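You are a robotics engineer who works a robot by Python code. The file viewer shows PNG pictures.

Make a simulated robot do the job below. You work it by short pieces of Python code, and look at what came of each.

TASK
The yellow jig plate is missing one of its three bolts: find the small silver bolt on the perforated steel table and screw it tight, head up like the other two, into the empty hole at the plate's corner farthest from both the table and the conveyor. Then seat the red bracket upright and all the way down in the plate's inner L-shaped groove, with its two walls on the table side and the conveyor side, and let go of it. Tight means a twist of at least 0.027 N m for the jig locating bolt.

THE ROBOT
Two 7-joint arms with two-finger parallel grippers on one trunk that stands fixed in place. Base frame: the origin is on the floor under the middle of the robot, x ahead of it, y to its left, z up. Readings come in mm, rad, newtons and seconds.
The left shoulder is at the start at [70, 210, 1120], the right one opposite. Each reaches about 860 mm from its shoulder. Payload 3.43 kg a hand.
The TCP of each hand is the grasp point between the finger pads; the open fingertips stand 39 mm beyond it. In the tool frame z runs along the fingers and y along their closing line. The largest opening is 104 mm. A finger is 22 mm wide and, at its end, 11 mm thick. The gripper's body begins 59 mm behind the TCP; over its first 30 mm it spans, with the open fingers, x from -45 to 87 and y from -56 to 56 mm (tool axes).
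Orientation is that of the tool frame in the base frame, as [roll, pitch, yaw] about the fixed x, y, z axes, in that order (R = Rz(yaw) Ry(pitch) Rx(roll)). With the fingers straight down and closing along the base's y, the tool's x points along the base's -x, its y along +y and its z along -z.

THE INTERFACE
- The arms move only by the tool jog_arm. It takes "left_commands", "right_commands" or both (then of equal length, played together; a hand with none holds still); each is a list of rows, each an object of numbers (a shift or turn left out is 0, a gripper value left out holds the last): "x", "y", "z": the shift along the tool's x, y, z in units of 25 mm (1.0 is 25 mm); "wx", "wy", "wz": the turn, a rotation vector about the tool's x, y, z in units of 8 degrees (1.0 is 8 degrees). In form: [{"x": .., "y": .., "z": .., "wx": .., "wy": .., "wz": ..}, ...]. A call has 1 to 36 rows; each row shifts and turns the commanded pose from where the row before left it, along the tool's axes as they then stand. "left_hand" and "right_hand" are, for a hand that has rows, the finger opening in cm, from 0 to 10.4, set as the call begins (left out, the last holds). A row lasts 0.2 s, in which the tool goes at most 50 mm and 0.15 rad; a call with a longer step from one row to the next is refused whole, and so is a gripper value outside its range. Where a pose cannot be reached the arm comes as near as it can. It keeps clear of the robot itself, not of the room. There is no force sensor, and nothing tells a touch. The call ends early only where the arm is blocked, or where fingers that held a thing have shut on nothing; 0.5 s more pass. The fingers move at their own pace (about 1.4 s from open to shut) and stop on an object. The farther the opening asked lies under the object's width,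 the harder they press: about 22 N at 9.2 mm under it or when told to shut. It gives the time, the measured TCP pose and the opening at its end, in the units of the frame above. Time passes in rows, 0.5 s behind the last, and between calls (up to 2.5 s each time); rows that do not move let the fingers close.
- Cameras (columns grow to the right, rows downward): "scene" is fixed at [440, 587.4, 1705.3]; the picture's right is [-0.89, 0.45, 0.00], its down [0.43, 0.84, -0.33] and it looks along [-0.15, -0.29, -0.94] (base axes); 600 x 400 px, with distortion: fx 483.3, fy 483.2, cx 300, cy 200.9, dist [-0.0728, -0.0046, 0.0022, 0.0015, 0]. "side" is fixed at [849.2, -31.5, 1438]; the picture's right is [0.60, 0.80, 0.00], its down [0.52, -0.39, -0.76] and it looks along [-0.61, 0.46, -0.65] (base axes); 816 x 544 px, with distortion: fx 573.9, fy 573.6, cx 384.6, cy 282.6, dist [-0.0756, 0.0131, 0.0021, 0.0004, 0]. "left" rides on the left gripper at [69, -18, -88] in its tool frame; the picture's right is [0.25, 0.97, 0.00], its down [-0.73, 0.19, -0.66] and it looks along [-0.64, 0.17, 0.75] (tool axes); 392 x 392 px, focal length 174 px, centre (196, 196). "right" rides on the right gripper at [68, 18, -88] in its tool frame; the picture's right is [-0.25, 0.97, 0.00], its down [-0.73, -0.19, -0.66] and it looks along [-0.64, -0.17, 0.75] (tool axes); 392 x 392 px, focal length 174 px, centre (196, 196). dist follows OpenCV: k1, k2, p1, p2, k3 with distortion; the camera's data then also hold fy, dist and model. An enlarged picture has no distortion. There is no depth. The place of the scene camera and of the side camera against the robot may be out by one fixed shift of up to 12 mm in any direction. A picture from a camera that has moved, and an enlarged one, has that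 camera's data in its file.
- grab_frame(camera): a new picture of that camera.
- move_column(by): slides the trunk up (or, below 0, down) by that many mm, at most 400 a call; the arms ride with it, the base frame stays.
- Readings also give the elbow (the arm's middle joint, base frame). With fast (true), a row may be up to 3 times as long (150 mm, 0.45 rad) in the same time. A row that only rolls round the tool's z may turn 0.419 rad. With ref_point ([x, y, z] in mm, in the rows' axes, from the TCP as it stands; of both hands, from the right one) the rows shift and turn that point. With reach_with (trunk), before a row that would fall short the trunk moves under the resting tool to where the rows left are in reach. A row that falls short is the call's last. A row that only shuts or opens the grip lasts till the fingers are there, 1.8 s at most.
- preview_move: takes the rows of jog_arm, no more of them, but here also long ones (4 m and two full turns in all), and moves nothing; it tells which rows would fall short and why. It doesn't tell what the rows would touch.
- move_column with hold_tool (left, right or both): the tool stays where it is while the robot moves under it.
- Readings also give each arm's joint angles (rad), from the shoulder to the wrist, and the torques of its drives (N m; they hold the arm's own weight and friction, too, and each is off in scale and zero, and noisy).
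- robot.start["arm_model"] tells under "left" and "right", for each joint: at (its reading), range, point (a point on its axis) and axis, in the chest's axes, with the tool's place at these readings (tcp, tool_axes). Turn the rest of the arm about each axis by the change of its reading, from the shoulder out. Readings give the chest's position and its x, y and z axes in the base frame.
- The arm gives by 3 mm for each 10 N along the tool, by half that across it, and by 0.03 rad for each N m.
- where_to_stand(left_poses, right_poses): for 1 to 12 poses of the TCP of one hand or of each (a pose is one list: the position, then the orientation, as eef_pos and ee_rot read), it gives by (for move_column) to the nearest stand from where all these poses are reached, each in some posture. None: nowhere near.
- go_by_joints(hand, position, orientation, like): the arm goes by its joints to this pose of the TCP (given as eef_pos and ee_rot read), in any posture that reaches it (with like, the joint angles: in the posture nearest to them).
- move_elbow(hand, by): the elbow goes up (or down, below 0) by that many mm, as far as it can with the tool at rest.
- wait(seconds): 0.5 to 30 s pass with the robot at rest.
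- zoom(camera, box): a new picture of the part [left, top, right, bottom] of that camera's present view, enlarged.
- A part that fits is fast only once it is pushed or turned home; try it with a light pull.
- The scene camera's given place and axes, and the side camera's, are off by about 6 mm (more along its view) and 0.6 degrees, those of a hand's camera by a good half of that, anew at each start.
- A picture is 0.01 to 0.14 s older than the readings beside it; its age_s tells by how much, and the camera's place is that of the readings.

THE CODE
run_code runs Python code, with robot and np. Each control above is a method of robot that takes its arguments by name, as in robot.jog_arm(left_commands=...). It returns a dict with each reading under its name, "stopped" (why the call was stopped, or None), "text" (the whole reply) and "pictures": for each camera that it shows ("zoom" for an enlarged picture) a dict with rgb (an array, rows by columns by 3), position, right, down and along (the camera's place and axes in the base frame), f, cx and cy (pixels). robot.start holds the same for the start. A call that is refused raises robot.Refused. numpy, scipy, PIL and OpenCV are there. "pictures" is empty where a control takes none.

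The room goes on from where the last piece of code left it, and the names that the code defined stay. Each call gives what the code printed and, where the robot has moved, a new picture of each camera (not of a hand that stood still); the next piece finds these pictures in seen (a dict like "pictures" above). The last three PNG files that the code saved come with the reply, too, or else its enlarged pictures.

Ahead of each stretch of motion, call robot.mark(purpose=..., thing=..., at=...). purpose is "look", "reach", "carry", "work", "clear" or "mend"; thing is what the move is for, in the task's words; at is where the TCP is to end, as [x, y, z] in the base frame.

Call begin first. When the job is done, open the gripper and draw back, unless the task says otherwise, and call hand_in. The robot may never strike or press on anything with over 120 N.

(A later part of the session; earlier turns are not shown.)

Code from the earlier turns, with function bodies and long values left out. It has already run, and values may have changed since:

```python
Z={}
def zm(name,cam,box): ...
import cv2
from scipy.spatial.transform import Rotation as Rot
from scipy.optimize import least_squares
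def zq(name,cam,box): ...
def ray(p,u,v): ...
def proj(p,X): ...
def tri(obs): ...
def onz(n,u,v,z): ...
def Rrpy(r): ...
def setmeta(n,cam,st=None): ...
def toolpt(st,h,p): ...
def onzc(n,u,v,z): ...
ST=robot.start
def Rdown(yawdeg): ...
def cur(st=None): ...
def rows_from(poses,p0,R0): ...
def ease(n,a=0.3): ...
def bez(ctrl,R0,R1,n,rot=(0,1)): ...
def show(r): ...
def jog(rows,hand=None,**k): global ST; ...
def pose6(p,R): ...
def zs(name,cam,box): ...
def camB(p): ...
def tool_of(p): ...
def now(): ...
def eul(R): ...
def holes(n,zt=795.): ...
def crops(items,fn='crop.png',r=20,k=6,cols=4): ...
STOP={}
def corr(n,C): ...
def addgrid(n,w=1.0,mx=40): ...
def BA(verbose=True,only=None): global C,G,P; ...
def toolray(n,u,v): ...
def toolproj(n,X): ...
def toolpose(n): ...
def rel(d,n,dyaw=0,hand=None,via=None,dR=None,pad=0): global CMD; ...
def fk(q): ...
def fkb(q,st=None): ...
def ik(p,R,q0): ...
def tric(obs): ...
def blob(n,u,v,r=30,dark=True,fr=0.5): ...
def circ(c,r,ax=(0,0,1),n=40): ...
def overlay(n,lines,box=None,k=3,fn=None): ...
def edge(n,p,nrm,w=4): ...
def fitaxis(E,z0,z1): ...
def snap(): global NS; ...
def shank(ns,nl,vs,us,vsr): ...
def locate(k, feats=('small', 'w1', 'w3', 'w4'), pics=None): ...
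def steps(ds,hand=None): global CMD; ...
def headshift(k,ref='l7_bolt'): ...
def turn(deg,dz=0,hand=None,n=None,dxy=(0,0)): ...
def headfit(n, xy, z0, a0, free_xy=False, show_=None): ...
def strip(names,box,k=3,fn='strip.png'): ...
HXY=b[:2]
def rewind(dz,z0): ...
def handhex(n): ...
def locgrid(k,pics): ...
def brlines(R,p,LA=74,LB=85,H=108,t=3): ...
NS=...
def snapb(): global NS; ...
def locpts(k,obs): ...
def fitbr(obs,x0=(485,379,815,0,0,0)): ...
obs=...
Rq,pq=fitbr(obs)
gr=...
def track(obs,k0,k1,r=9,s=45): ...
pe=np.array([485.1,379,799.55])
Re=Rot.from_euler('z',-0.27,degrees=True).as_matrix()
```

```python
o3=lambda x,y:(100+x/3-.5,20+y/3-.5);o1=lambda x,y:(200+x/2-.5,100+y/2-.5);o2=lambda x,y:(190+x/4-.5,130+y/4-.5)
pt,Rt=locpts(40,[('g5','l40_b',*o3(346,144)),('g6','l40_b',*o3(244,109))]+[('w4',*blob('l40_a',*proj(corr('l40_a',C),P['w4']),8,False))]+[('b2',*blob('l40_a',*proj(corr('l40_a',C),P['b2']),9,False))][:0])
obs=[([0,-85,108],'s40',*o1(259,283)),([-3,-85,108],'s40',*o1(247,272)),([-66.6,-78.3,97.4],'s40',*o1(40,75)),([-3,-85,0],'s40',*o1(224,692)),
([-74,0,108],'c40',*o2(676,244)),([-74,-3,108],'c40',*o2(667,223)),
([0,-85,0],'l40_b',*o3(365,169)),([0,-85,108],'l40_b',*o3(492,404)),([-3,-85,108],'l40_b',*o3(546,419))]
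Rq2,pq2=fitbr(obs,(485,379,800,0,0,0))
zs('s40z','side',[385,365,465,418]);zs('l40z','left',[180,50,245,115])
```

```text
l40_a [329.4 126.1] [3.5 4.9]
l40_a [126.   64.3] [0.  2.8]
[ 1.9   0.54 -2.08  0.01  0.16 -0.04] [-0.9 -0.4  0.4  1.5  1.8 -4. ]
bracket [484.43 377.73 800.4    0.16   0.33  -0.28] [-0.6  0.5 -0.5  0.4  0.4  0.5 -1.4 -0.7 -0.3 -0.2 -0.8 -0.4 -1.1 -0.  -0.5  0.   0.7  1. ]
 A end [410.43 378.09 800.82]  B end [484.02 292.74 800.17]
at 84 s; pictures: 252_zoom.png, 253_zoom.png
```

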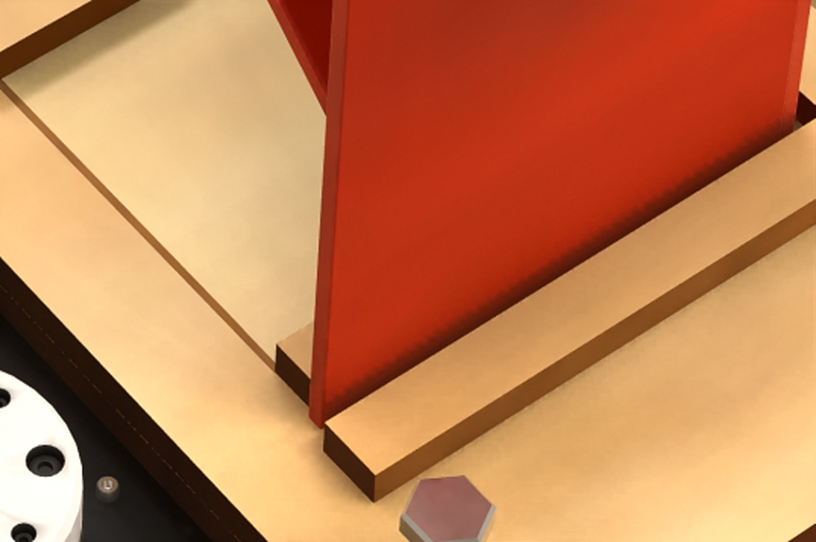

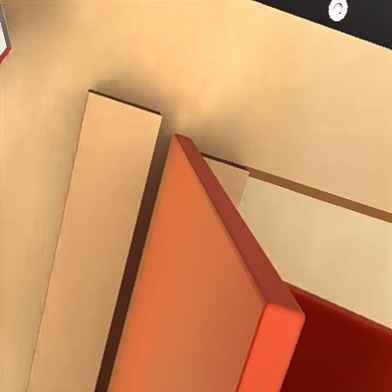

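```python
STOP['l40z']=40
P['G5']=onzc('s40z',324.5,426.5,805.3);P['G6']=onzc('s40z',375,474,805.3);print(P['G5'],P['G6'],onzc('s40z',374,502,799.6),onzc('s40z',323.5,448,799.6))
pt,Rt=locpts(40,[('G5','l40z',161.5,114.5),('G6','l40z',88.5,91)])
print(tric([('s40z',321,429),('l40z',175,133.5)]),tric([('s40z',308,417),('l40z',188.5,137)]))
crops([('s40z',321,429),('s40z',308,417),('s40z',375,474),('s40z',374,502),('l40z',175,133.5),('l40z',188.5,137),('l40z',161.5,114.5),('l40z',88.5,91)],r=25,k=5)
```

```text
[486.99 290.78 805.3 ] [496.91 291.25 805.3 ] [497.13 291.22 799.6 ] [486.37 291.39 799.6 ]
[ 2.16 -1.55  1.16  0.    0.02 -0.  ] [-1.1 -3.   1.3  1.6]
(array([483.81, 293.03, 799.71]), [0.0, 0.0]) (array([481.73, 292.73, 800.3 ]), [0.2, 0.2])
at 84 s; pictures: crop.png
```

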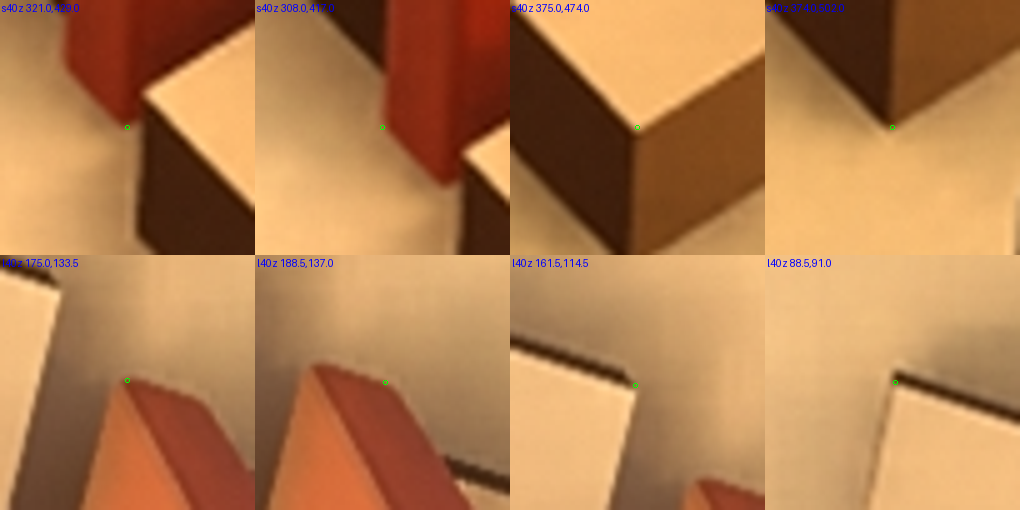

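```python
robot.mark(purpose='clear',thing='red bracket',at=[483.7,352,1026])
steps([[0,0,2.0],[0,0,0]],hand=2.0)
assert ST['left_opening']>15
rel([0,0,130],9)
zs('cF','scene',[180,190,315,300]);zs('sF','side',[335,290,545,430]);zs('lF','left',[130,10,310,190]);STOP['lF']=41
```

```text
stopped None t 85.0 pos [484.3 349.4 897.4] tilt/yaw [-0.03 -0.17 89.99] open 19.9 
 q [-0.838, 2.417, 0.499, 1.855, -0.925, 0.361, -2.182] 
 tau [17.15, 6.82, 6.79, -2.85, -0.21, 0.0, -0.04] chest [4.7, 3.1, 1119.5]
CMD [483.75 352.15 896.  ] [ 0.    0.   89.95]
stopped None t 87.2 pos [ 481.7  351.9 1028.6] tilt/yaw [-0.15 -0.23 90.1 ] open 19.9 
 q [-0.59, 2.459, 0.567, 1.77, -1.173, 0.63, -2.3] 
 tau [14.61, 8.09, 6.43, -4.29, -0.13, 0.02, -0.11] chest [4.4, 2.2, 1119.8]
CMD [ 483.75  352.15 1026.  ] [ 0.    0.   89.95]
at 87 s; pictures: scene, left, side, 256_zoom.png, 257_zoom.png, 258_zoom.png
```

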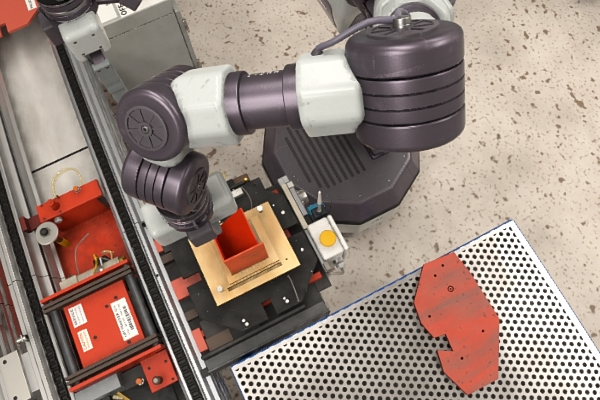

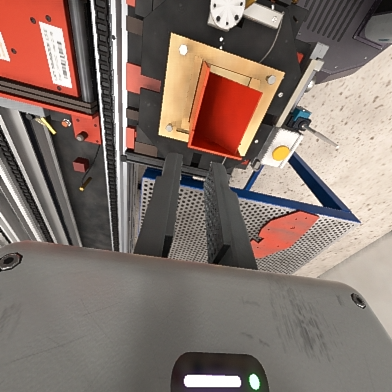

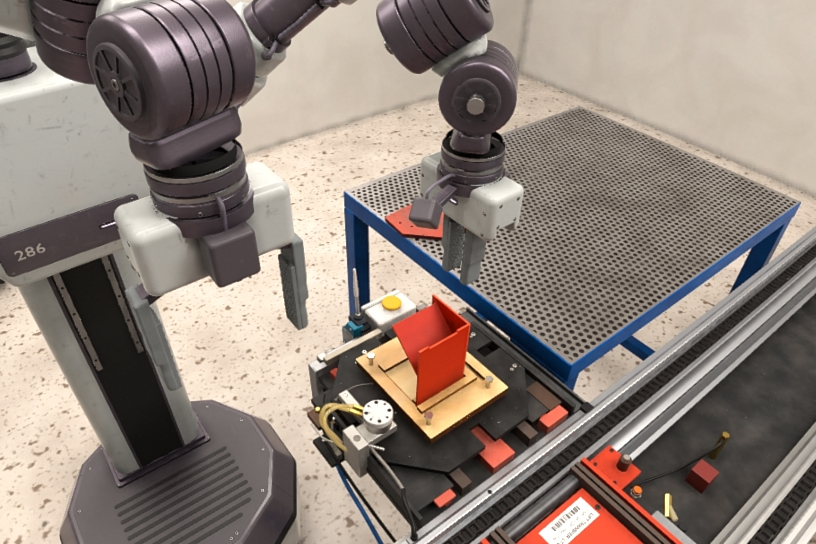

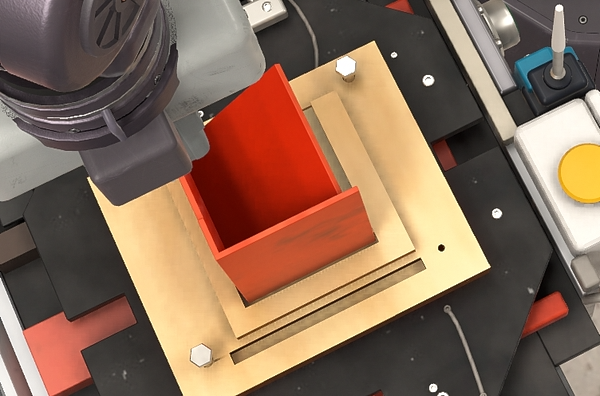

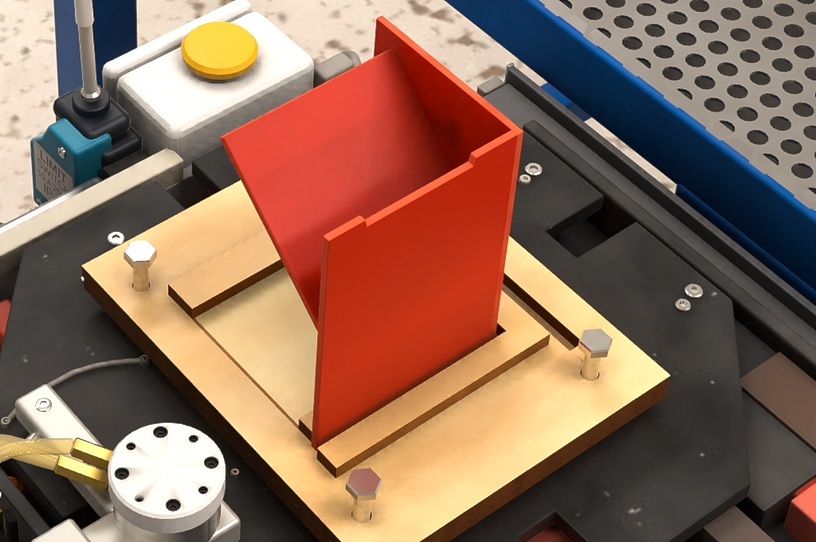

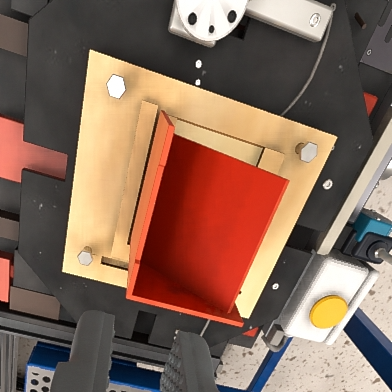

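```python
print(tric([('sF',382,16),('cF',358.5,190.5)]),tric([('sF',522,130),('cF',216,261)]))
obs=[([0,-85,108],'sF',329,241),([-3,-85,108],'sF',323,235.5),([-74,0,108],'sF',382,16),([0,0,108],'sF',523,130),([-3,-85,0],'sF',311.5,445.5),([-74,0,108],'cF',358.5,190.5),([-74,-3,108],'cF',356,185.5),([0,0,108],'cF',215.5,261)]
Rf,pf=fitbr(obs,(485,379,800,0,0,0))
headfit('sF',HXY,818.5,0)
overlay('sF',brlines(Rf,pf),(200,0,600,480),2,'o1.png')
```

```text
(array([410.92, 377.6 , 907.51]), [0.0, 0.0]) (array([484.26, 377.65, 907.89]), [0.4, 0.4])
bracket [485.01 377.7  800.15   0.01  -0.16  -0.1 ] [-0.1  0.  -0.1 -0.   0.1 -1.5  1.2  0.5 -0.   1.   0.5  0.   0.3 -0.5 -0.  -0.3]
 A end [411.01 377.84 799.94]  B end [484.86 292.7  800.14]
sF z 818.71 angle 57.7 side -0.07 score 17.0
at 87 s; pictures: o1.png
```

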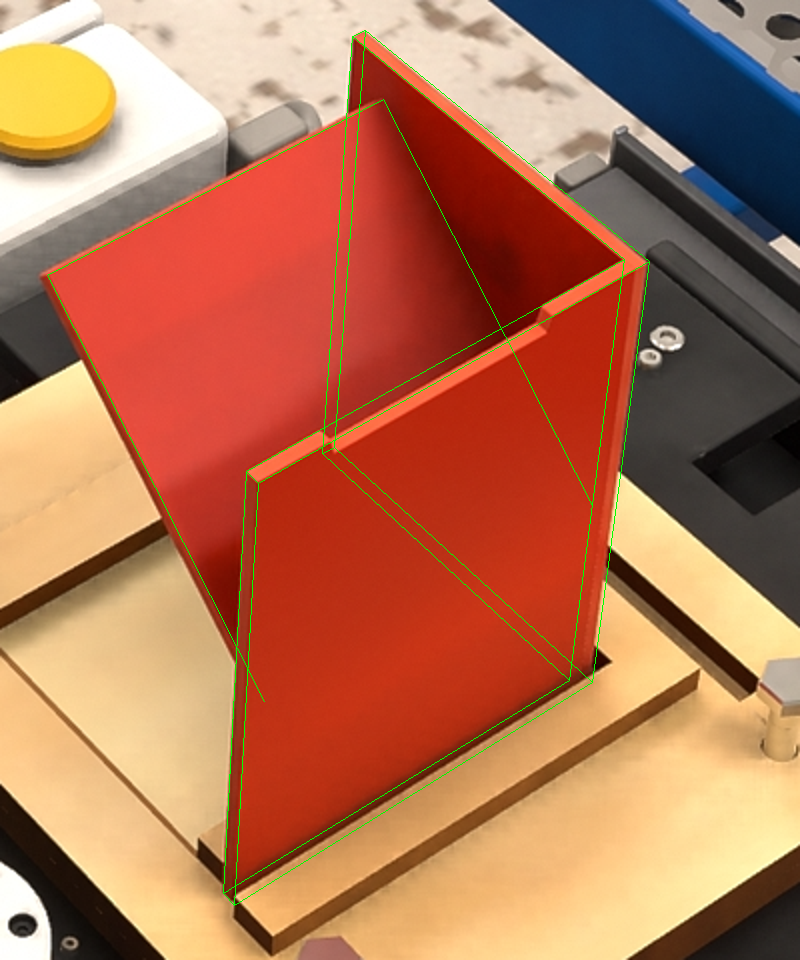

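Request:
hand_in()

```text
Handed in.
```

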